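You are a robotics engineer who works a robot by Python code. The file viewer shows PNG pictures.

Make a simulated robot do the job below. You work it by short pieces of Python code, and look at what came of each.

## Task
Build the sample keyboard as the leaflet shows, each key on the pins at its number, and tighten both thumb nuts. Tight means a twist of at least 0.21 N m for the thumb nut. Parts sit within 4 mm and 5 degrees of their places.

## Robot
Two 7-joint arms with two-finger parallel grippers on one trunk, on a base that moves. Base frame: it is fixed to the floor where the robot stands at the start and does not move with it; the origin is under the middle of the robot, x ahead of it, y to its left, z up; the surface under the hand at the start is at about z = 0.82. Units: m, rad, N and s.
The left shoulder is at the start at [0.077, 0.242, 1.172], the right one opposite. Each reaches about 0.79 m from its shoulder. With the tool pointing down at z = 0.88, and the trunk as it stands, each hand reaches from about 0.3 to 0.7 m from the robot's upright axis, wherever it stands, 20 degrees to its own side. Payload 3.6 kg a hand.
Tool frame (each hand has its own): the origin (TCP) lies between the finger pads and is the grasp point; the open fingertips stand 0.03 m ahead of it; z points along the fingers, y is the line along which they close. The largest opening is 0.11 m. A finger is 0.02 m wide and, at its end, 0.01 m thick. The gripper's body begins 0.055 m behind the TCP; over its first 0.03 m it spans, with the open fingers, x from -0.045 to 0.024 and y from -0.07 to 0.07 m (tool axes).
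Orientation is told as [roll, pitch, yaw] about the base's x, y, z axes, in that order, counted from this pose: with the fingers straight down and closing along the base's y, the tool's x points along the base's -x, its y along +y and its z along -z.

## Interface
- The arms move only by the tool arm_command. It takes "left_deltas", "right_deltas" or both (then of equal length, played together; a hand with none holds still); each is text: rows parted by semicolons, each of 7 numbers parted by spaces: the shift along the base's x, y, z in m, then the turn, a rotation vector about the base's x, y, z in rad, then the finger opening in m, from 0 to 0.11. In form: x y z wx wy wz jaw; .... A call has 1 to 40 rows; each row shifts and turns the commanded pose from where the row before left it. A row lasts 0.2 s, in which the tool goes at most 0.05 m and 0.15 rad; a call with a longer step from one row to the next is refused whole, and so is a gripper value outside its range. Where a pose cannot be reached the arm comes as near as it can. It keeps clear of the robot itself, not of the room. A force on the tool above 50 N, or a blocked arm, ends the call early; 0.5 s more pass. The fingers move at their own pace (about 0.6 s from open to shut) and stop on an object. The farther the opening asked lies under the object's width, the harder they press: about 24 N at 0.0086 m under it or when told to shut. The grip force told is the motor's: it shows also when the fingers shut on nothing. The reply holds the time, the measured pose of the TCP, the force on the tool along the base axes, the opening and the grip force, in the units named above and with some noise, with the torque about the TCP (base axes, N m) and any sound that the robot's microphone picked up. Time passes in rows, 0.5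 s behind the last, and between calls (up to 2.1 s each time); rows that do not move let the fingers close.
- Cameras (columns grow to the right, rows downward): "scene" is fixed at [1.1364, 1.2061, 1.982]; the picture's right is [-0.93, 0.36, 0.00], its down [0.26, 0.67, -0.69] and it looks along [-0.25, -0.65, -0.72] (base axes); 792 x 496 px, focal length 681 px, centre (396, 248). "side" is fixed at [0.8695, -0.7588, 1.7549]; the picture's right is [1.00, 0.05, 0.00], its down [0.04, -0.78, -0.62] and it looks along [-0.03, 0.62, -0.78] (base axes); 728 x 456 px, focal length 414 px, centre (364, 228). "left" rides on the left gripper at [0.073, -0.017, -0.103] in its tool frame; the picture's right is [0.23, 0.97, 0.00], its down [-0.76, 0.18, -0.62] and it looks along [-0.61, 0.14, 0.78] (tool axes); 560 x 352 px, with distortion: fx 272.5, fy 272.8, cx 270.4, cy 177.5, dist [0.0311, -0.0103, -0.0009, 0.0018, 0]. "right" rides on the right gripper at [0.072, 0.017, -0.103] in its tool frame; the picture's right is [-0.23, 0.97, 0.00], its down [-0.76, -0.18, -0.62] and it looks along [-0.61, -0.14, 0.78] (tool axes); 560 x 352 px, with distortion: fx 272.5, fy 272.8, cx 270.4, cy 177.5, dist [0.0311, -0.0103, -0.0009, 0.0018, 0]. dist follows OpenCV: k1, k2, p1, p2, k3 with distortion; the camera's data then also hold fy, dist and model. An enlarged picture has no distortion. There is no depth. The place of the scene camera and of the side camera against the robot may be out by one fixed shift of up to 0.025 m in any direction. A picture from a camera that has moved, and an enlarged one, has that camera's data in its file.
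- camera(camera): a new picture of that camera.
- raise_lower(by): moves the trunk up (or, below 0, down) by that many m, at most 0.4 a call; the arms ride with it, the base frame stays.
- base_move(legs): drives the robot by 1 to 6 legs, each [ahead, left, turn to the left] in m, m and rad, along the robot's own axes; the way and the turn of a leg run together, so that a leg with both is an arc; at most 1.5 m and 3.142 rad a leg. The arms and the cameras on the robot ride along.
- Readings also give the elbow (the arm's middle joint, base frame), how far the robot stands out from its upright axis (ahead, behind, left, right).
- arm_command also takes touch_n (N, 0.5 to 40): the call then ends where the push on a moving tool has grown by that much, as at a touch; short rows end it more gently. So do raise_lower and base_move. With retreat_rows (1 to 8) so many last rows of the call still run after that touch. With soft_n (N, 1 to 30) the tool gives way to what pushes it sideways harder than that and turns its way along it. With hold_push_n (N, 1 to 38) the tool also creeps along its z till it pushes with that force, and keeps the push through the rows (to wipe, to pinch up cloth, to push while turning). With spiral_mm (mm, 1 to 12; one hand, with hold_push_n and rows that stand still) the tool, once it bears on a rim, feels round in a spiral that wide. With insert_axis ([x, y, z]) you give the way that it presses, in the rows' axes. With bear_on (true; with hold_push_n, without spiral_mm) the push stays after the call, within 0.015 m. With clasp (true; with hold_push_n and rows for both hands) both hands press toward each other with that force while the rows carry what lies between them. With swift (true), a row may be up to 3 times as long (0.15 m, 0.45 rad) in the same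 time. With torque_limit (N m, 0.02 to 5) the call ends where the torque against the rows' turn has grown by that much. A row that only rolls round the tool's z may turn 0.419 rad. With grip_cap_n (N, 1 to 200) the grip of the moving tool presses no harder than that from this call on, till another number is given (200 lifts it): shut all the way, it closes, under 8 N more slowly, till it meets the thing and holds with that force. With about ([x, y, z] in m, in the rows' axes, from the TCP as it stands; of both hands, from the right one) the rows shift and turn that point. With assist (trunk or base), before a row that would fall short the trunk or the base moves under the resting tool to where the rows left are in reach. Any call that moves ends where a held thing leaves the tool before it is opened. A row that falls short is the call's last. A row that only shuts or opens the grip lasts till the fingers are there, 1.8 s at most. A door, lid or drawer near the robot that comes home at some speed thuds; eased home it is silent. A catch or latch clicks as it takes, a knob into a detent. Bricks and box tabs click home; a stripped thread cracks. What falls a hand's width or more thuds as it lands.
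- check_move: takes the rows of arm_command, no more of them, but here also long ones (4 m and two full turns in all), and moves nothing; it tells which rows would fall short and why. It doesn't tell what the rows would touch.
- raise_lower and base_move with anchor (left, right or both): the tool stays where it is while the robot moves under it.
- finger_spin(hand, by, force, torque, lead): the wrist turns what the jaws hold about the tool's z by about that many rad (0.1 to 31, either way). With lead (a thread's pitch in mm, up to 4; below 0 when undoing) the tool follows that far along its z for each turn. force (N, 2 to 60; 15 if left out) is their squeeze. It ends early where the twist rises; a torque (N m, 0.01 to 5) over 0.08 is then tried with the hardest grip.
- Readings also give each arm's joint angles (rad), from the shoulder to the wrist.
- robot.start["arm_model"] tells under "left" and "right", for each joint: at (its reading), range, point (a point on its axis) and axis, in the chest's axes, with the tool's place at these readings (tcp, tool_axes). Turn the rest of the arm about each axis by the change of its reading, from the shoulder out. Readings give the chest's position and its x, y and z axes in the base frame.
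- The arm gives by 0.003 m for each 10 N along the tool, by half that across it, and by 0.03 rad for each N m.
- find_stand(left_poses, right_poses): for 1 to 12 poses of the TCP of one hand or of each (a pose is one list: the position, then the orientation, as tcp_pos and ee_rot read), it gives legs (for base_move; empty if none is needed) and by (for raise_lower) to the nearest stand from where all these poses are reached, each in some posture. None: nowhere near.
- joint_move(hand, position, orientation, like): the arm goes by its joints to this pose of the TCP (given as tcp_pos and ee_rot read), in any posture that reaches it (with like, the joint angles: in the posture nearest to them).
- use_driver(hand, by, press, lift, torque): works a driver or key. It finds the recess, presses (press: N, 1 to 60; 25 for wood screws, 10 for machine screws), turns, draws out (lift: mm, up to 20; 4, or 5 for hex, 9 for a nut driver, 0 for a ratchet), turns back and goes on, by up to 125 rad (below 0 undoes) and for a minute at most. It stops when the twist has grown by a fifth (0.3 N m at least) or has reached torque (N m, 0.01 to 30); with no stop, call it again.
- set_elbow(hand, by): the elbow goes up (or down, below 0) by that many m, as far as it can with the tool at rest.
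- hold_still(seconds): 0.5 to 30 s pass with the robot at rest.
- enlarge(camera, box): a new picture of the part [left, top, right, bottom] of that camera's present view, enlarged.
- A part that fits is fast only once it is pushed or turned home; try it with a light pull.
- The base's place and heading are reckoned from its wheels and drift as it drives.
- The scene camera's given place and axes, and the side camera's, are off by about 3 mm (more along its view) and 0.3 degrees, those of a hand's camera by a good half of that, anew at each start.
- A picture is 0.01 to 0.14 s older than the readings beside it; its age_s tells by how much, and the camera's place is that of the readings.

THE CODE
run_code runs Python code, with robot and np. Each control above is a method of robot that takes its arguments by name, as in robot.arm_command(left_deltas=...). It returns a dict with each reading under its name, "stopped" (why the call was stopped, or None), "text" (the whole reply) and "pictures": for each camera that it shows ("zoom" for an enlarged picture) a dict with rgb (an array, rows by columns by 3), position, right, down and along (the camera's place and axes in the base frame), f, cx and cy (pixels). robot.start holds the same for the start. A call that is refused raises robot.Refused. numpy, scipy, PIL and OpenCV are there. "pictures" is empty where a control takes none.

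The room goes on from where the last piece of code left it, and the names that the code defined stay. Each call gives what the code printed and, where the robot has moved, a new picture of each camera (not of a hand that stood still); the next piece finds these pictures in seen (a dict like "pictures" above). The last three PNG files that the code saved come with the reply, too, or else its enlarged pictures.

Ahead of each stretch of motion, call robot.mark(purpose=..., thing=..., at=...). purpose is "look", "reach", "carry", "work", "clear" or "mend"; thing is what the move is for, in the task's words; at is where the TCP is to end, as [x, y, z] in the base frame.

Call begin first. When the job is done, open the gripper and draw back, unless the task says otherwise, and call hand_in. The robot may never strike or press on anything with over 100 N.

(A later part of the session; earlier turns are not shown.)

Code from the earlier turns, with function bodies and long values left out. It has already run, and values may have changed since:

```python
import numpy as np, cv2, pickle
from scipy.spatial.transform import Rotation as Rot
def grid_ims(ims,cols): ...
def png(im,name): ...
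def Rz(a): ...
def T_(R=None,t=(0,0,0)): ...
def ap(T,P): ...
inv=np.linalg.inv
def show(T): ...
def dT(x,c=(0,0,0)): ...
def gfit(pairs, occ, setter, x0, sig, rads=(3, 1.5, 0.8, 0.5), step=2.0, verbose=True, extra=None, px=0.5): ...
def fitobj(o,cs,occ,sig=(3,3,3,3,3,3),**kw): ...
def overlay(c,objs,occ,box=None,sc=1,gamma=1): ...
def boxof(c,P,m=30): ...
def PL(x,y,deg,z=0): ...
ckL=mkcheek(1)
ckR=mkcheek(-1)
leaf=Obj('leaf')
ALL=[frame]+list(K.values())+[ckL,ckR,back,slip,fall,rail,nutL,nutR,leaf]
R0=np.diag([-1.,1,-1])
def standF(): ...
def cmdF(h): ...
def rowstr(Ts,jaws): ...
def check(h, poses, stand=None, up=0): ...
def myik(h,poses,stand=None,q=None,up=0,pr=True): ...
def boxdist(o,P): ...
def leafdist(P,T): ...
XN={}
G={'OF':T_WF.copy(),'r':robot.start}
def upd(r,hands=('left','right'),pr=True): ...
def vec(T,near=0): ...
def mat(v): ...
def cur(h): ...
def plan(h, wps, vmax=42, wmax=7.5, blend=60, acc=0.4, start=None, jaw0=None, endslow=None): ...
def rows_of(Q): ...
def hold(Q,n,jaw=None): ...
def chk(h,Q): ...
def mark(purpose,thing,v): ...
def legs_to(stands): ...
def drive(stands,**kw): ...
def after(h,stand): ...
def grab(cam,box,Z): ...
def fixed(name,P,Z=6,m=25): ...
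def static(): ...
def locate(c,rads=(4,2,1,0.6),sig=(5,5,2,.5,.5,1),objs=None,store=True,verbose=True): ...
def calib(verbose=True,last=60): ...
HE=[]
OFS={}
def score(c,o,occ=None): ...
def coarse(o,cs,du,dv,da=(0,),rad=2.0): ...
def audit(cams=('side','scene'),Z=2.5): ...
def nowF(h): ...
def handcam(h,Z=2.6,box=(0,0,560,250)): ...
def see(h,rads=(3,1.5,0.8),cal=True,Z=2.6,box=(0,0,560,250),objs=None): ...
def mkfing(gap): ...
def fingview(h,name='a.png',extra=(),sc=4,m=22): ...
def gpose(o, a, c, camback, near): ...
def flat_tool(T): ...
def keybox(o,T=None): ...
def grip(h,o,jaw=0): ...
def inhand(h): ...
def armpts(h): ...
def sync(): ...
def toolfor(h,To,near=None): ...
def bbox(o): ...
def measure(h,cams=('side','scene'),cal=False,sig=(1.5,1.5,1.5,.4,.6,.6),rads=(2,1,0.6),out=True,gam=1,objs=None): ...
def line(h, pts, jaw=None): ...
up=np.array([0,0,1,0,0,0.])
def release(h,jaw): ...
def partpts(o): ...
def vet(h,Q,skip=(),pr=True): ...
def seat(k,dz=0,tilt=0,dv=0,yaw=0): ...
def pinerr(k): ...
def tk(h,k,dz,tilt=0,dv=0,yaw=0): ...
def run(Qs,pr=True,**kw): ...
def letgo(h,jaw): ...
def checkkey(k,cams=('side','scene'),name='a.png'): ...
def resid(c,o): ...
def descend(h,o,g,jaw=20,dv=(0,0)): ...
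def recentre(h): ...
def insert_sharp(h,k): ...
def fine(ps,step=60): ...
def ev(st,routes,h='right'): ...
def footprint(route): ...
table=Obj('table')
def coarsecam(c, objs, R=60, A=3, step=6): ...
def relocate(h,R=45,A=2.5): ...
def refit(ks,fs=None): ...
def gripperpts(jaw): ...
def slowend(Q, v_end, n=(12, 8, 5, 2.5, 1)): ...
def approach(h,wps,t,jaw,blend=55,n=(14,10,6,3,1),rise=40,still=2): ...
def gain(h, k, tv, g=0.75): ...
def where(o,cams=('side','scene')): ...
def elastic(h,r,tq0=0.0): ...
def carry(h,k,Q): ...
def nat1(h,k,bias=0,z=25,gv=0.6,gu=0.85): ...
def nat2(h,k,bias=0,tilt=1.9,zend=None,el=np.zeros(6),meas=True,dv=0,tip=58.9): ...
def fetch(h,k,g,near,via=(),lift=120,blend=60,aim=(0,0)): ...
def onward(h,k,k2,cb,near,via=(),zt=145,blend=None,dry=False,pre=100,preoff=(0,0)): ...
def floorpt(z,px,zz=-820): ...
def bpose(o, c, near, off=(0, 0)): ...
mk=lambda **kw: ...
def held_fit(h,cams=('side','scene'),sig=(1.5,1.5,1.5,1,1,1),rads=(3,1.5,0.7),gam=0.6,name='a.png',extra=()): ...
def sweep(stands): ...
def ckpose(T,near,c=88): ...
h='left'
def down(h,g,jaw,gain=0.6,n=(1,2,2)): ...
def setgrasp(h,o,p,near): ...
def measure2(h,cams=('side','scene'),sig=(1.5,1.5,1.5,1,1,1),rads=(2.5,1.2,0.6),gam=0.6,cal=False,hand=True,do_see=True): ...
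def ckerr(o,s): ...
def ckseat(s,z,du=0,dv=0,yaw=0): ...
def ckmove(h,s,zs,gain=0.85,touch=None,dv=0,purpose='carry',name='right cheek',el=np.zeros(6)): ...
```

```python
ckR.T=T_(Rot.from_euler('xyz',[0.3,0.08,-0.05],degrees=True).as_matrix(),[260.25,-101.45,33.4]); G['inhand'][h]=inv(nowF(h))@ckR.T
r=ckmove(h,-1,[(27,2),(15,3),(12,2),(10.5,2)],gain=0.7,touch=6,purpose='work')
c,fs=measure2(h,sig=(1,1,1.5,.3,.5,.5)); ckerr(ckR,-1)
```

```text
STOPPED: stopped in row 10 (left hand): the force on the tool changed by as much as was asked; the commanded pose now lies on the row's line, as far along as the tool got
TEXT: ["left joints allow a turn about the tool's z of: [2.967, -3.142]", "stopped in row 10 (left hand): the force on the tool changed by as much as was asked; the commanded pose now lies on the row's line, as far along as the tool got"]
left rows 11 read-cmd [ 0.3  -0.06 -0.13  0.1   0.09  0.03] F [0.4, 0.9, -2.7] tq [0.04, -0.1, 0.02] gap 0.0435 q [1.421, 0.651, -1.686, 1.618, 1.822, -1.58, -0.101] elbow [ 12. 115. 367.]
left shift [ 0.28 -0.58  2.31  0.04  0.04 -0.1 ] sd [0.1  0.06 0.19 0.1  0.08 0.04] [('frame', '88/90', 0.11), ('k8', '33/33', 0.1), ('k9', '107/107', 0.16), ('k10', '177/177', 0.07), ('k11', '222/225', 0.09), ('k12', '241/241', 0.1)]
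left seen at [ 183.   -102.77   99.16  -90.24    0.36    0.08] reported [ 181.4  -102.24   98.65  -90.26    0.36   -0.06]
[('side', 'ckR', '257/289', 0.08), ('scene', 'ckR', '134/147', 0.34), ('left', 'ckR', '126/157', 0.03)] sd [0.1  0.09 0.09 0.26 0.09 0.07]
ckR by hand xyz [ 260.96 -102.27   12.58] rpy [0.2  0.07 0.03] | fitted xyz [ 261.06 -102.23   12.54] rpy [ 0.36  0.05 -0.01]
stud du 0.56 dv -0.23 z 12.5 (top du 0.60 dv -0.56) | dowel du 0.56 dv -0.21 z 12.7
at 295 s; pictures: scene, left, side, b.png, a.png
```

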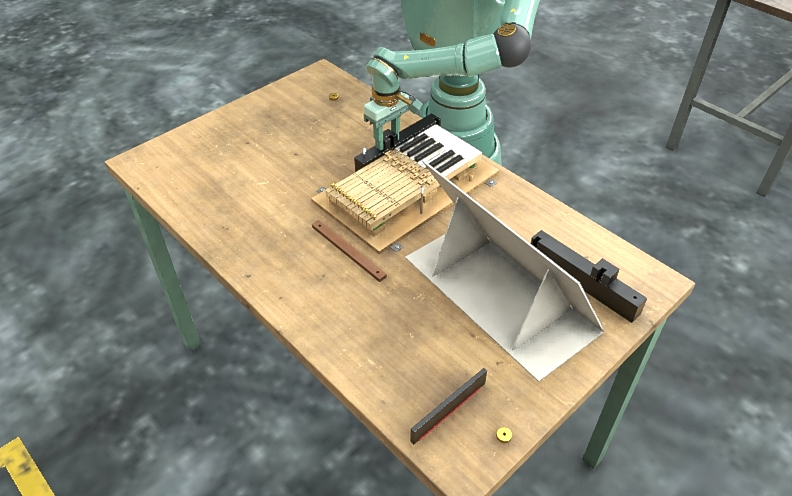

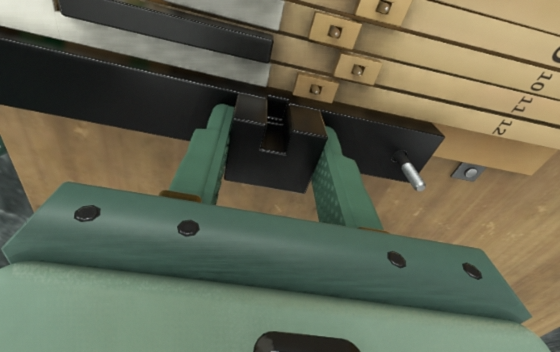

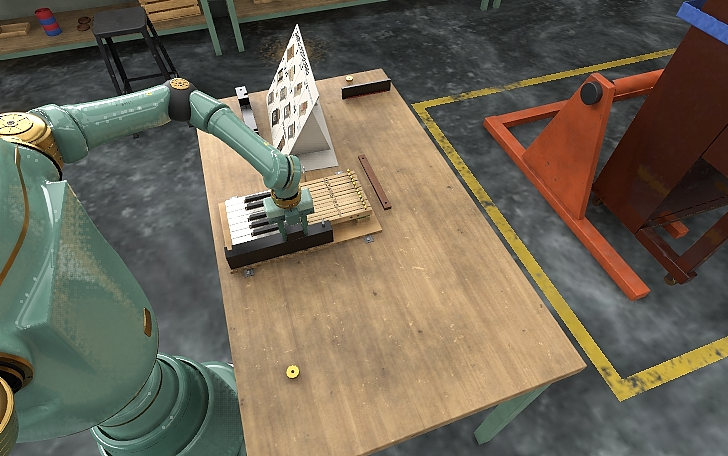

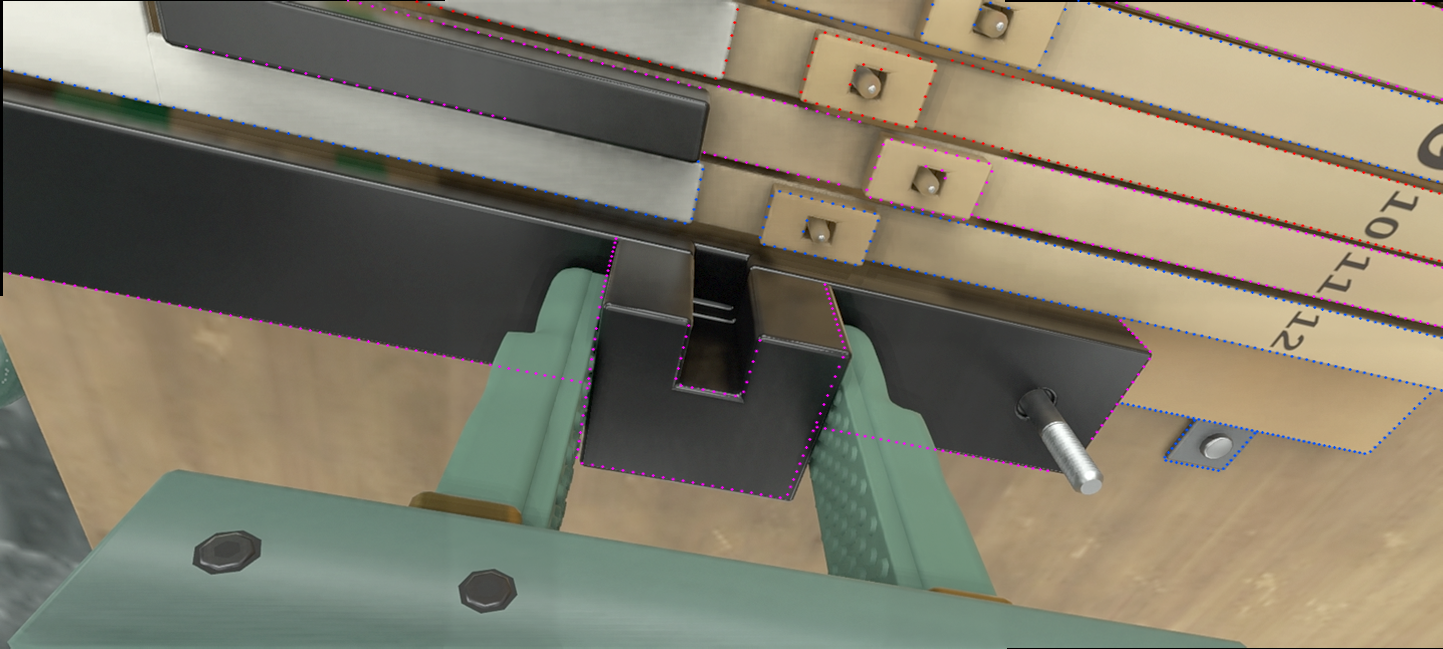

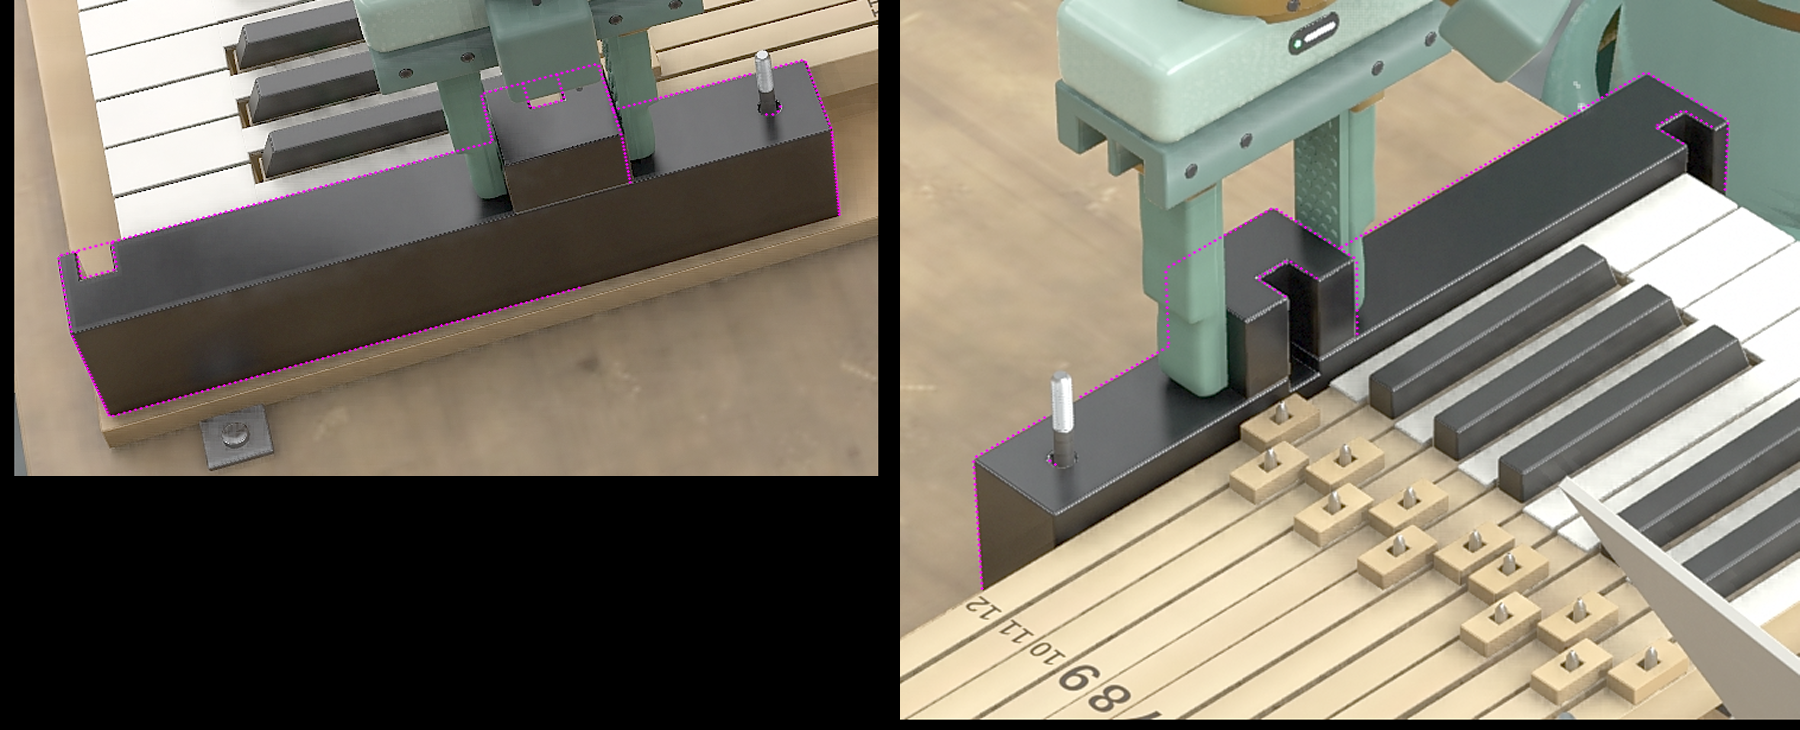

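```python
for A in [(-290,130,-5),(-300,110,-4),(-310,140,-3),(-295,100,0)]:
    ev(A,{'ckL':[(151,537,145,0),(151,537,88,0),(140,530,150,0),(110,330,205,-20),(130,150,213,-70),(181.5,102,213,-90),(181.5,102,100,-90)]},'left')
    ev(A,{'slip':[(15.7,-150,170,-90),(15.7,0,150,-90),(15.7,0,92,-90)]},'right')
```

```text
== stand (-290, 130, -5) shoulder [-216.  366.]
ckL leaf 60 j4 1.39-2.18 j7 -0.10 1.45 every row is in reach
== stand (-290, 130, -5) shoulder [-258. -116.]
slip leaf 233 j4 1.98-2.35 j7 -1.03 -0.49 every row is in reach
== stand (-300, 110, -4) shoulder [-230.  348.]
ckL leaf 60 j4 1.38-2.13 j7 -0.10 1.36 every row is in reach
== stand (-300, 110, -4) shoulder [-264. -135.]
slip leaf 233 j4 1.98-2.34 j7 -0.98 -0.47 every row is in reach
== stand (-310, 140, -3) shoulder [-244.  379.]
ckL leaf 60 j4 1.20-2.06 j7 -0.10 1.40 every row is in reach
== stand (-310, 140, -3) shoulder [-270. -104.]
slip leaf 233 j4 1.98-2.31 j7 -1.08 -0.56 every row is in reach
== stand (-295, 100, 0) shoulder [-242.  342.]
ckL leaf 60 j4 1.33-2.08 j7 -0.10 1.31 every row is in reach
== stand (-295, 100, 0) shoulder [-242. -142.]
slip leaf 233 j4 1.98-2.42 j7 -0.96 -0.38 every row is in reach
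at 295 s; pictures: scene, side
```

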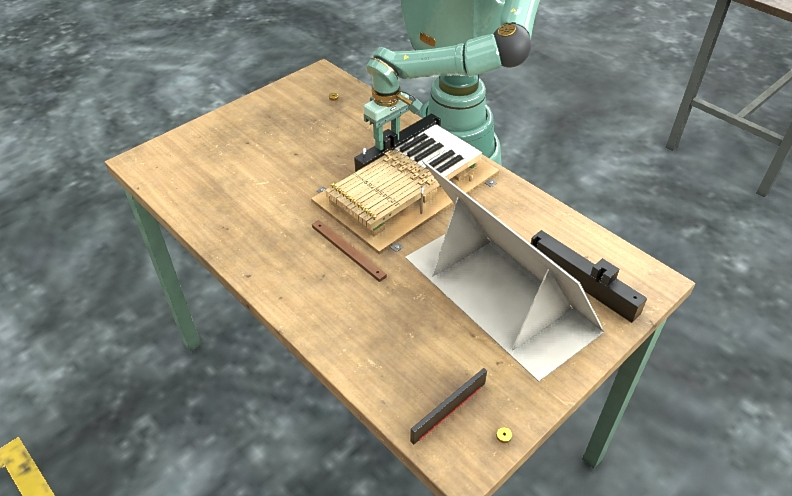

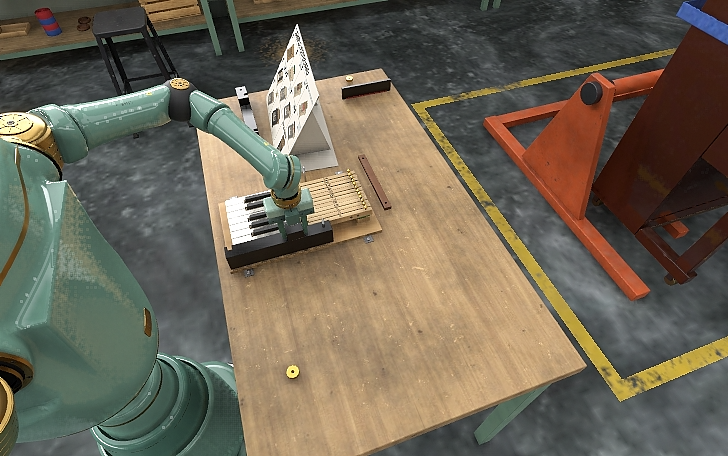

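```python
A2=(-310,120,-4); gL=ckpose(ckL.T,0,88.5)
def ride(stand,v,near):
    # where to hold the hand now so that it is at v after the drive
    p=vec(standF()@inv(PL(*stand,-820))@mat(np.r_[v,0]),near); p[2]=v[2]; p[4:]=0; return p
v0=cur(h); park=ride(A2,gL+60*up,0); print(np.round(park,1))
top=np.r_[v0[:2],152,-90,0,0]
wps=[(top,62),(park,64)]
hd=G['held'].pop(h); Q=hold(plan(h,wps,blend=20,jaw0=60),1); vet(h,Q); G['held'][h]=hd
assert 'every row is in reach' in chk(h,Q)
mark('clear','right cheek',top); letgo(h,60); ckR.T=PL(261,-102.3,0,12)
mark('reach','left cheek',gL); r=run({h:hold(plan(h,wps,blend=20),1)})
sweep([A2])
fs=[fixed(n,bbox(ckR)) for n in ('side','scene')]; x,sd,info=fitobj(ckR,fs,ALL,sig=(1,1,1,.5,.5,.5),rads=(2,1,.6),verbose=False); print(show(ckR.T),info); ckerr(ckR,-1)
png(grid_ims([overlay(q,[ckR],ALL,boxof(q,bbox(ckR),50),min(2.2,900/np.ptp(boxof(q,bbox(ckR),50)[[0,2]])),0.6) for q in fs],2),'a.png')
```

```text
[131.  156.3 148.5   3.8   0.    0. ]
arm-leaf 215 217 222 217 209 191 171 152 136 123 114 109 108 101 94 91 91 91
grip-obj 3ckR 8ckR 14ckR 29ckR 30ckR 36ckR 48ckR 50k9 50k7 50k7 49k4 49k4 49k2 49k2 56k2 64k2 67k2 67k2
every row is in reach j7 [-0.1   0.93] j4 [1.61 1.78]
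TEXT: ["left joints allow a turn about the tool's z of: [2.967, -3.142]"]
TEXT: ["left joints allow a turn about the tool's z of: [3.84, -2.094]"]
left rows 17 read-cmd [ 0.8  -0.37  1.27 -0.16 -0.25  0.16] F [0.0, 0.2, -0.9] tq [0.0, -0.03, -0.04] gap 0.0629 q [1.541, 1.293, -1.724, 1.695, 1.96, -1.553, 0.935] elbow [-135.  241.  415.]
leg [-0.02  0.41 -0.07] leaf L,R [ 85. 631.] parts L,R [ 37. 269.] table edge 274.0 leg 439.0 u -311.0 -302.0 v -291.0 120.0 hands [array([152., 537., 148.]), array([-202., -465.,  176.])]
xyz [ 261.1  -102.21   12.17] rpy [ 0.06 -0.02 -0.08] [('side', 'ckR', '233/299', 0.08), ('scene', 'ckR', '187/204', 0.08)]
stud du 0.60 dv -0.21 z 12.2 (top du 0.57 dv -0.27) | dowel du 0.60 dv 0.04 z 12.1
at 299 s; pictures: scene, left, side, a.png
```

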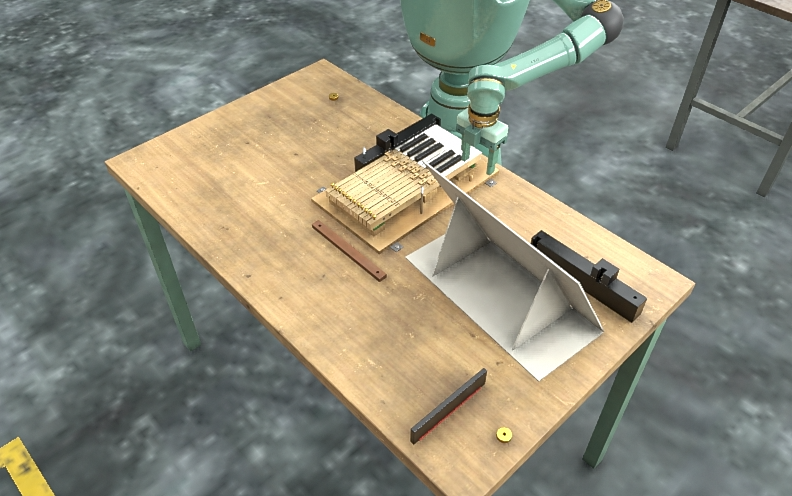

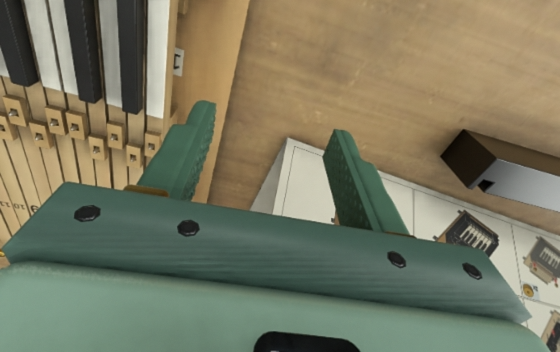

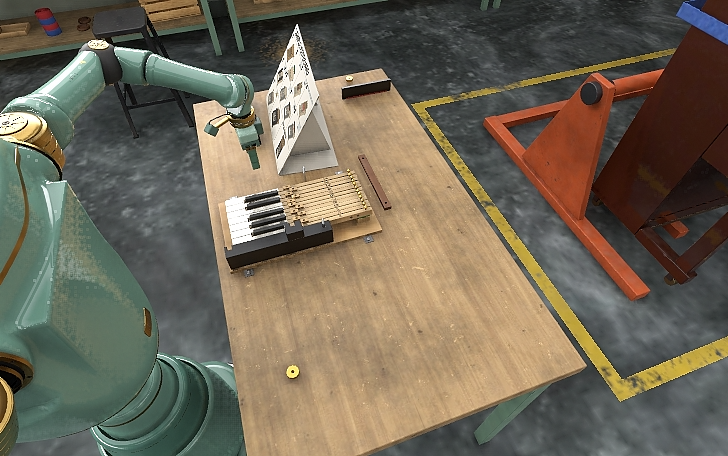

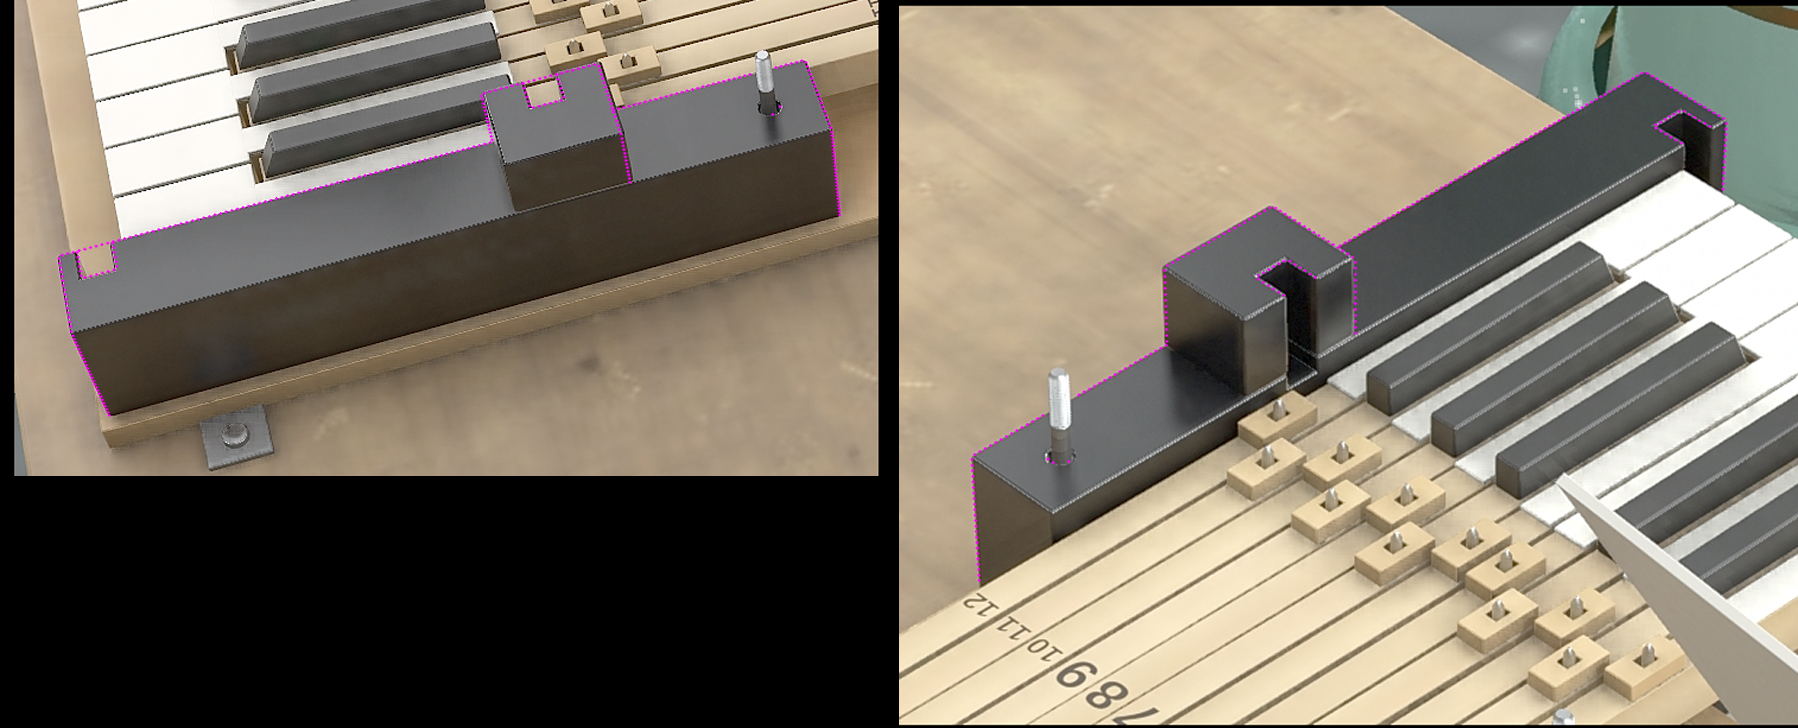

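```python
def newstand(): G['stand']+=1; G['D']={x:np.eye(4) for x in XN}; sync()
r=drive([A2]); newstand()
c=relocate(h,R=12,A=1.0); c=see(h,rads=(4,2,1,0.7)); print(resid(c,ckL),np.round(cur(h)-gL,2))
png(overlay(c,[ckL,table],ALL,gamma=0.7),'b.png'); fingview(h,extra=[ckL])
```

```text
left TCP [149.27 541.29 147.48  -0.32  -0.06   0.13] F [0.3, -0.5, 0.6] tq [-0.02, -0.03, 0.01] gap 0.0629 0.1 q [1.541, 1.292, -1.724, 1.696, 1.958, -1.553, 0.935] elbow [-110.  648.  416.]
right TCP [-201.95 -460.59  176.68 -104.43    0.06   -0.21] F [0.0, 0.0, -0.5] tq [0.01, 0.01, -0.02] gap 0.009 23.9 q [1.187, 2.218, -1.632, 2.08, -1.866, 1.223, -1.881] elbow [-437. -374.  506.]
legs [[-0.0232, 0.4106, -0.068]] stand xyz [-312.51  126.   -819.24] rpy [-0.01  0.   -3.77] chest [0.1588, -0.0597, 1.2547] [0.9531, 0.2877, -0.0939]
coarse [ 0.  -3.   0.6] 1627 median 697 next [(1170, [-9.0, -6.0, -1.8])]
left shift [-1.53 -0.75  0.1   0.46  0.15  0.12] sd [0.07 0.08 0.19 0.13 0.18 0.06] [('ckL', '368/400', 0.05)]
X left [ 0.5  -1.   -1.02  0.1  -0.11  0.1 ] right [-1.06  0.64  3.42 -0.24  0.15  0.08] OF xyz [457.58 -70.87 819.68] rpy [-0.04 -0.   20.17]
   left 8 [ 0.    0.   -0.08 -0.37 -0.15 -0.  ]
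left seen at [147.33 536.72 147.82   0.07   0.08   0.01] reported [147.3  536.89 147.76   0.1   -0.01  -0.01]
(373, 401, 0.06) [-3.7  -0.88 59.32  0.08  0.08  0.01]
at 302 s; pictures: scene, right, left, side, b.png
```

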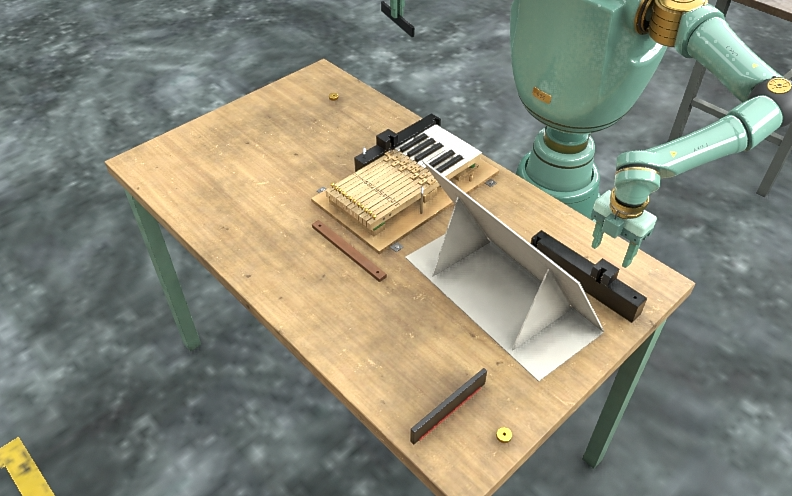

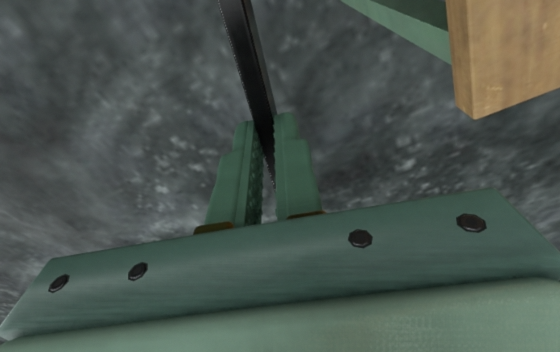

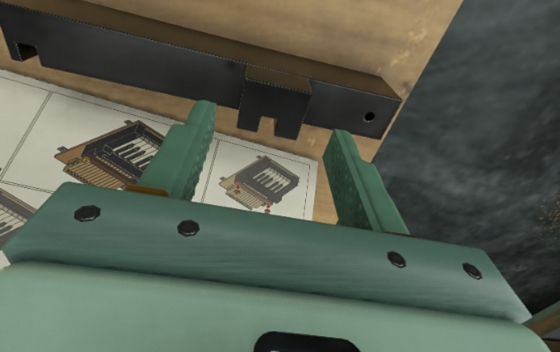

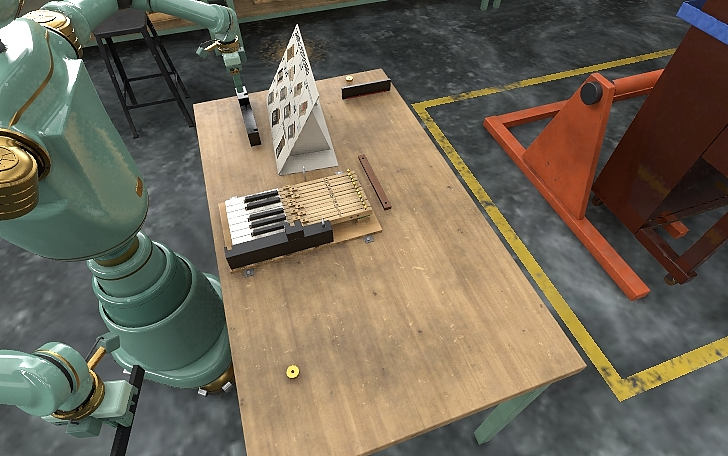

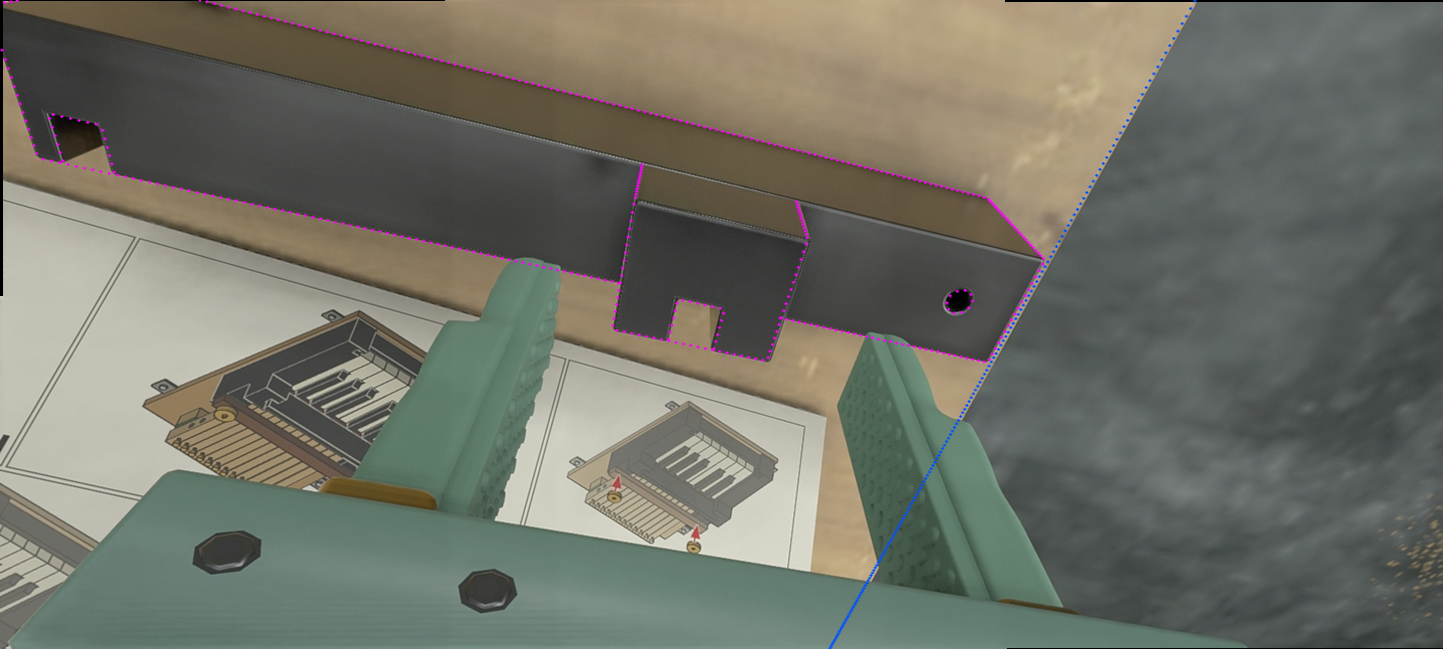

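```python
r=down(h,gL,62,gain=0.85); c=see(h,cal=False); print(resid(c,ckL),np.round(cur(h)-gL,2))
assert np.abs((cur(h)-gL)[:3]).max()<2.5
r=grip(h,ckL,0); assert abs(r[h+'_finger_gap']*1000-43.5)<1
I=inv(G['inhand'][h]); setgrasp(h,ckL,[-79,I[1,3],I[2,3]],90); print(show(ckL.T))
v0=cur(h); t=toolfor(h,ckseat(1,101),-90); print(np.round(t,1))
wps=[(v0+50*up+np.r_[-5,0,0,0,0,0],0),(np.array([115,340,208,-28,0,0.]),0),(np.array([135,135,213,-78,0,0.]),0)]
Q=approach(h,wps,t,0,blend=[25,80,40],n=(6,3,1),rise=15); vet(h,Q); print(np.round(Q[:,:4]))
```

```text
TEXT: ["left joints allow a turn about the tool's z of: [3.84, -2.094]"]
left rows 6 read-cmd [-0.54 -0.04 -0.85  0.09 -0.05  0.12] F [1.0, 0.9, -0.6] tq [-0.01, 0.01, -0.01] gap 0.0625 q [1.408, 1.223, -1.74, 1.595, 1.857, -1.375, 0.852] elbow [-96. 629. 393.]
left shift [-0.13  0.77 -0.2   0.13 -0.01 -0.11] sd [0.09 0.12 0.2  0.09 0.11 0.05] [('ckL', '312/343', 0.04)]
left seen at [150.35 538.16  88.3    0.03   0.03   0.12] reported [149.93 537.51  87.59   0.12  -0.13   0.1 ]
(335, 344, 0.04) [-0.69  0.56 -0.2   0.04  0.03  0.12]
TEXT: ["left joints allow a turn about the tool's z of: [3.84, -2.094]"]
gap 0.0438 24.2 F [-0.5, -0.2, 0.1]
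xyz [150.79 617.39   0.21] rpy [ 0.09 -0.15 90.07]
[181.5 102.7 189.3 -90.    0.    0. ]
arm-leaf 67 73 88 103 112 121 129 134 134 131 126 121 117 115 109 98 91 89 87 87 87 87
grip-obj 69gus 74gus 91gus 105gus 118gus 132gus 154gus 148gus 132gus 117gus 109gus 115gus 126gus 132k2 118frame 102frame 86frame 81frame 78frame 78frame 78frame 78frame
part-leaf 37 38 53 79 84 84 84 80 72 60 49 38 29 28 32 60 66 66 66 66 66 66
part-obj 39gus 41gus 55gus 70gus 73gus 74gus 92gus 113gus 94k1 72gus 41gus 36gus 46gus 69k1 38frame 31frame 16frame 10frame 7frame 6frame 6frame 6frame
part-chest 319 318 312 281 246 213 182 154 130 114 101 92 85 83 93 120 129 129 130 130 130 130
every row is in reach j7 [0.85 0.29] j4 [1.4  2.03]
[[150. 538.  88.   0.]
 [149. 538.  98.   0.]
 [147. 537. 125.  -0.]
 [140. 506. 150.  -5.]
 [134. 467. 163. -10.]
 [128. 428. 177. -16.]
 [123. 388. 190. -21.]
 [119. 348. 201. -28.]
 [119. 310. 207. -36.]
 [121. 277. 210. -43.]
 [124. 247. 210. -51.]
 [127. 216. 211. -58.]
 [130. 185. 212. -66.]
 [134. 155. 213. -73.]
 [147. 128. 213. -81.]
 [175. 107. 214. -88.]
 [182. 103. 199. -90.]
 [182. 103. 193. -90.]
 [182. 103. 190. -90.]
 [182. 103. 189. -90.]
 [182. 103. 189. -90.]
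 [182. 103. 189. -90.]]
at 305 s; pictures: scene, left, side, 1645_zoom.png, 1646_zoom.png, 1647_zoom.png
```

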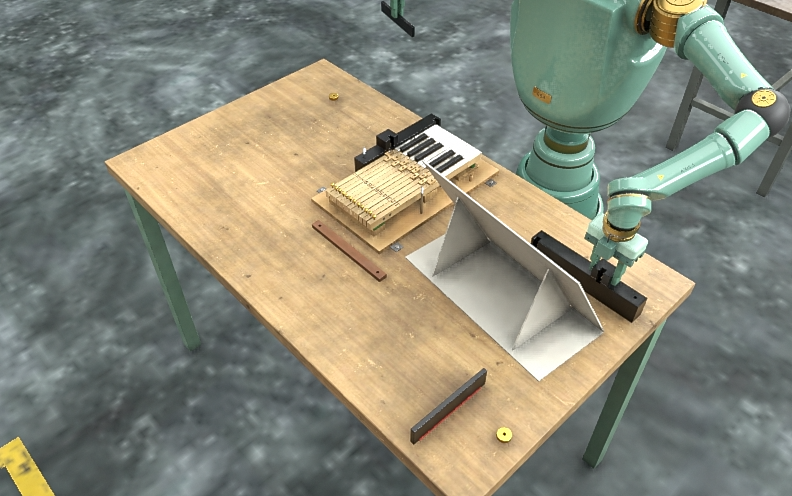

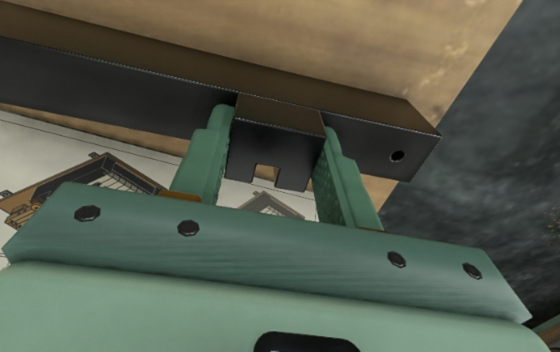

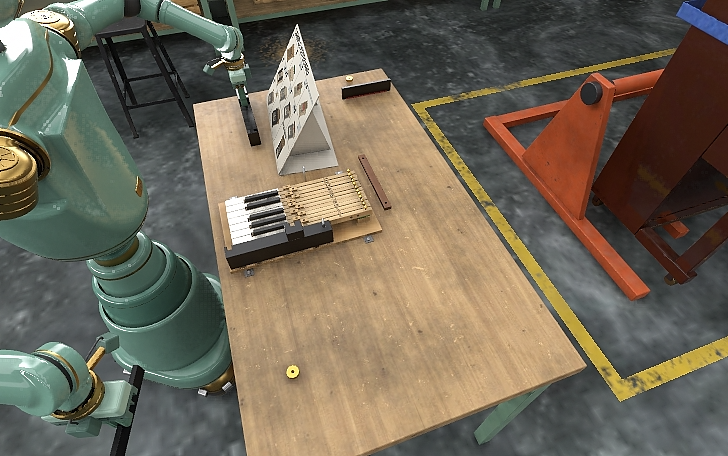

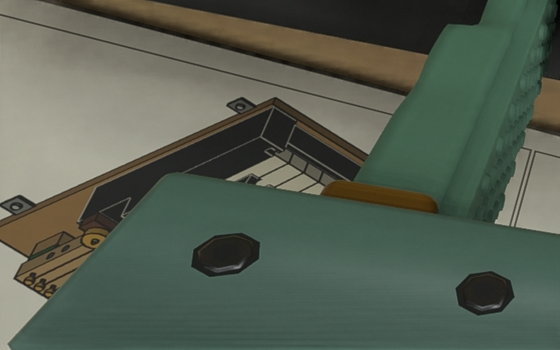

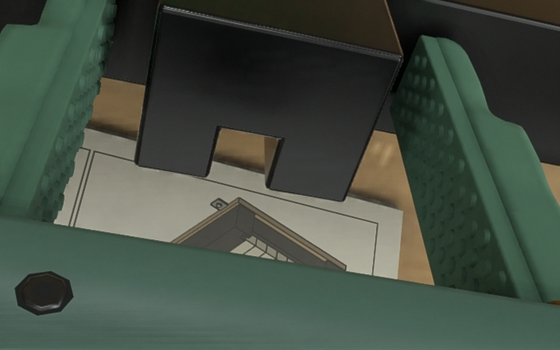

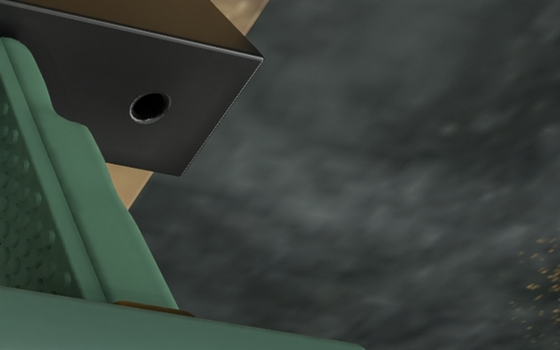

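```python
wps=[(v0+50*up+np.r_[-5,0,0,0,0,0],0),(np.array([110,330,208,-14,0,0.]),0),(np.array([128,105,213,-62,0,0.]),0)]
Q=approach(h,wps,t,0,blend=[25,80,35],n=(6,3,1),rise=15); vet(h,Q); print(np.round(Q[:,:4]))
PP=partpts(ckL); dl=min(boxdist(leaf,ap(mat(q)@G['inhand'][h],PP)).min() for q in Q[3:]); print(dl)
assert dl>38 and 'every row is in reach' in chk(h,Q)
mark('carry','left cheek',toolfor(h,ckseat(1,12),-90)); r=run({h:Q})
c,fs=measure2(h,cal=True); ckerr(ckL,1)
```

```text
arm-leaf 67 72 87 102 111 120 128 135 138 137 132 128 124 127 128 124 114 105 98 91 89 87 87 87 87
grip-obj 69gus 74gus 90gus 105gus 117gus 134gus 151gus 146gus 144gus 132gus 123gus 119gus 129gus 124k2 115k2 114k2 114frame 107frame 100frame 86frame 81frame 78frame 78frame 78frame 78frame
part-leaf 37 38 51 71 87 96 101 102 98 88 75 62 50 40 46 45 44 52 64 66 66 66 66 66 66
part-obj 39gus 41gus 53gus 70gus 75gus 84gus 97gus 109gus 86k1 69k1 63k1 50gus 53gus 57k2 54k2 43frame 32frame 31frame 31frame 16frame 10frame 7frame 6frame 6frame 6frame
part-chest 319 318 313 289 263 238 214 192 170 150 134 121 111 103 99 98 103 111 124 129 129 130 130 130 130
every row is in reach j7 [0.85 0.3 ] j4 [1.4  2.05]
[[150. 538.  88.   0.]
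 [149. 538.  98.   0.]
 [147. 537. 123.   0.]
 [140. 510. 148.  -2.]
 [134. 472. 160.  -4.]
 [128. 435. 173.  -7.]
 [122. 398. 185.  -9.]
 [117. 360. 196. -13.]
 [114. 321. 204. -18.]
 [114. 282. 209. -24.]
 [117. 248. 210. -32.]
 [119. 215. 211. -39.]
 [122. 181. 211. -46.]
 [125. 148. 212. -53.]
 [128. 118. 213. -60.]
 [138. 105. 213. -67.]
 [151. 104. 214. -74.]
 [165. 103. 214. -81.]
 [178. 103. 214. -88.]
 [182. 103. 199. -90.]
 [182. 103. 193. -90.]
 [182. 103. 190. -90.]
 [182. 103. 189. -90.]
 [182. 103. 189. -90.]
 [182. 103. 189. -90.]]
39.62443947227449
TEXT: ["left joints allow a turn about the tool's z of: [3.665, -3.316]"]
left rows 24 read-cmd [-0.17 -0.94  0.26 -0.17  0.07  0.2 ] F [-0.15, 0.41, -3.08] tq [0.01, -0.09, 0.01] gap 0.0438 q [1.522, 0.202, -1.531, 1.414, 2.037, -1.89, 0.302] elbow [ 70. 368. 386.]
left shift [-1.17 -1.41  0.12 -0.27 -0.18 -0.24] sd [0.09 0.06 0.09 0.09 0.05 0.04] [('frame', '230/234', 0.08), ('k1', '38/38', 0.2), ('k2', '27/27', 0.27), ('k3', '26/26', 0.05), ('k4', '26/26', 0.15), ('k5', '99/99', 0.05), ('k6', '167/167', 0.08), ('k7', '79/79', 0.09), ('k8', '158/160', 0.13), ('k9', '121/121', 0.16), ('k10', '182/191', 0.07), ('k11', '50/73', 0.07), ('k12', '26/26', 0.21), ('ckR', '7/21', 0.21), ('back', '19/19', 0.33), ('rail', '164/164', 0.08)]
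X left [ 0.48 -1.   -1.01  0.1  -0.11  0.1 ] right [-1.06  0.64  3.41 -0.24  0.15  0.08] OF xyz [458.75 -70.69 820.32] rpy [-0.08  0.   20.3 ]
   left 8 [-0.01  0.13  0.41  0.05  0.13  0.19]
left seen at [180.1  101.69 189.32 -90.29  -0.06   0.1 ] reported [180.26 101.78 189.75 -90.2   -0.05   0.18]
[('side', 'ckL', '381/403', 0.27), ('scene', 'ckL', '326/350', 0.12), ('left', 'ckL', '282/303', 0.04)] sd [0.08 0.09 0.06 0.19 0.06 0.04]
ckL by hand xyz [258.94 100.5  100.87] rpy [-0.06  0.1  -0.29] | fitted xyz [258.23 100.4  101.27] rpy [-0.6   0.11 -0.32]
stud du -2.27 dv -1.60 z 101.3 (top du -2.16 dv -1.05) | dowel du -2.26 dv -0.63 z 101.6
at 310 s; pictures: scene, left, side, b.png, a.png
```

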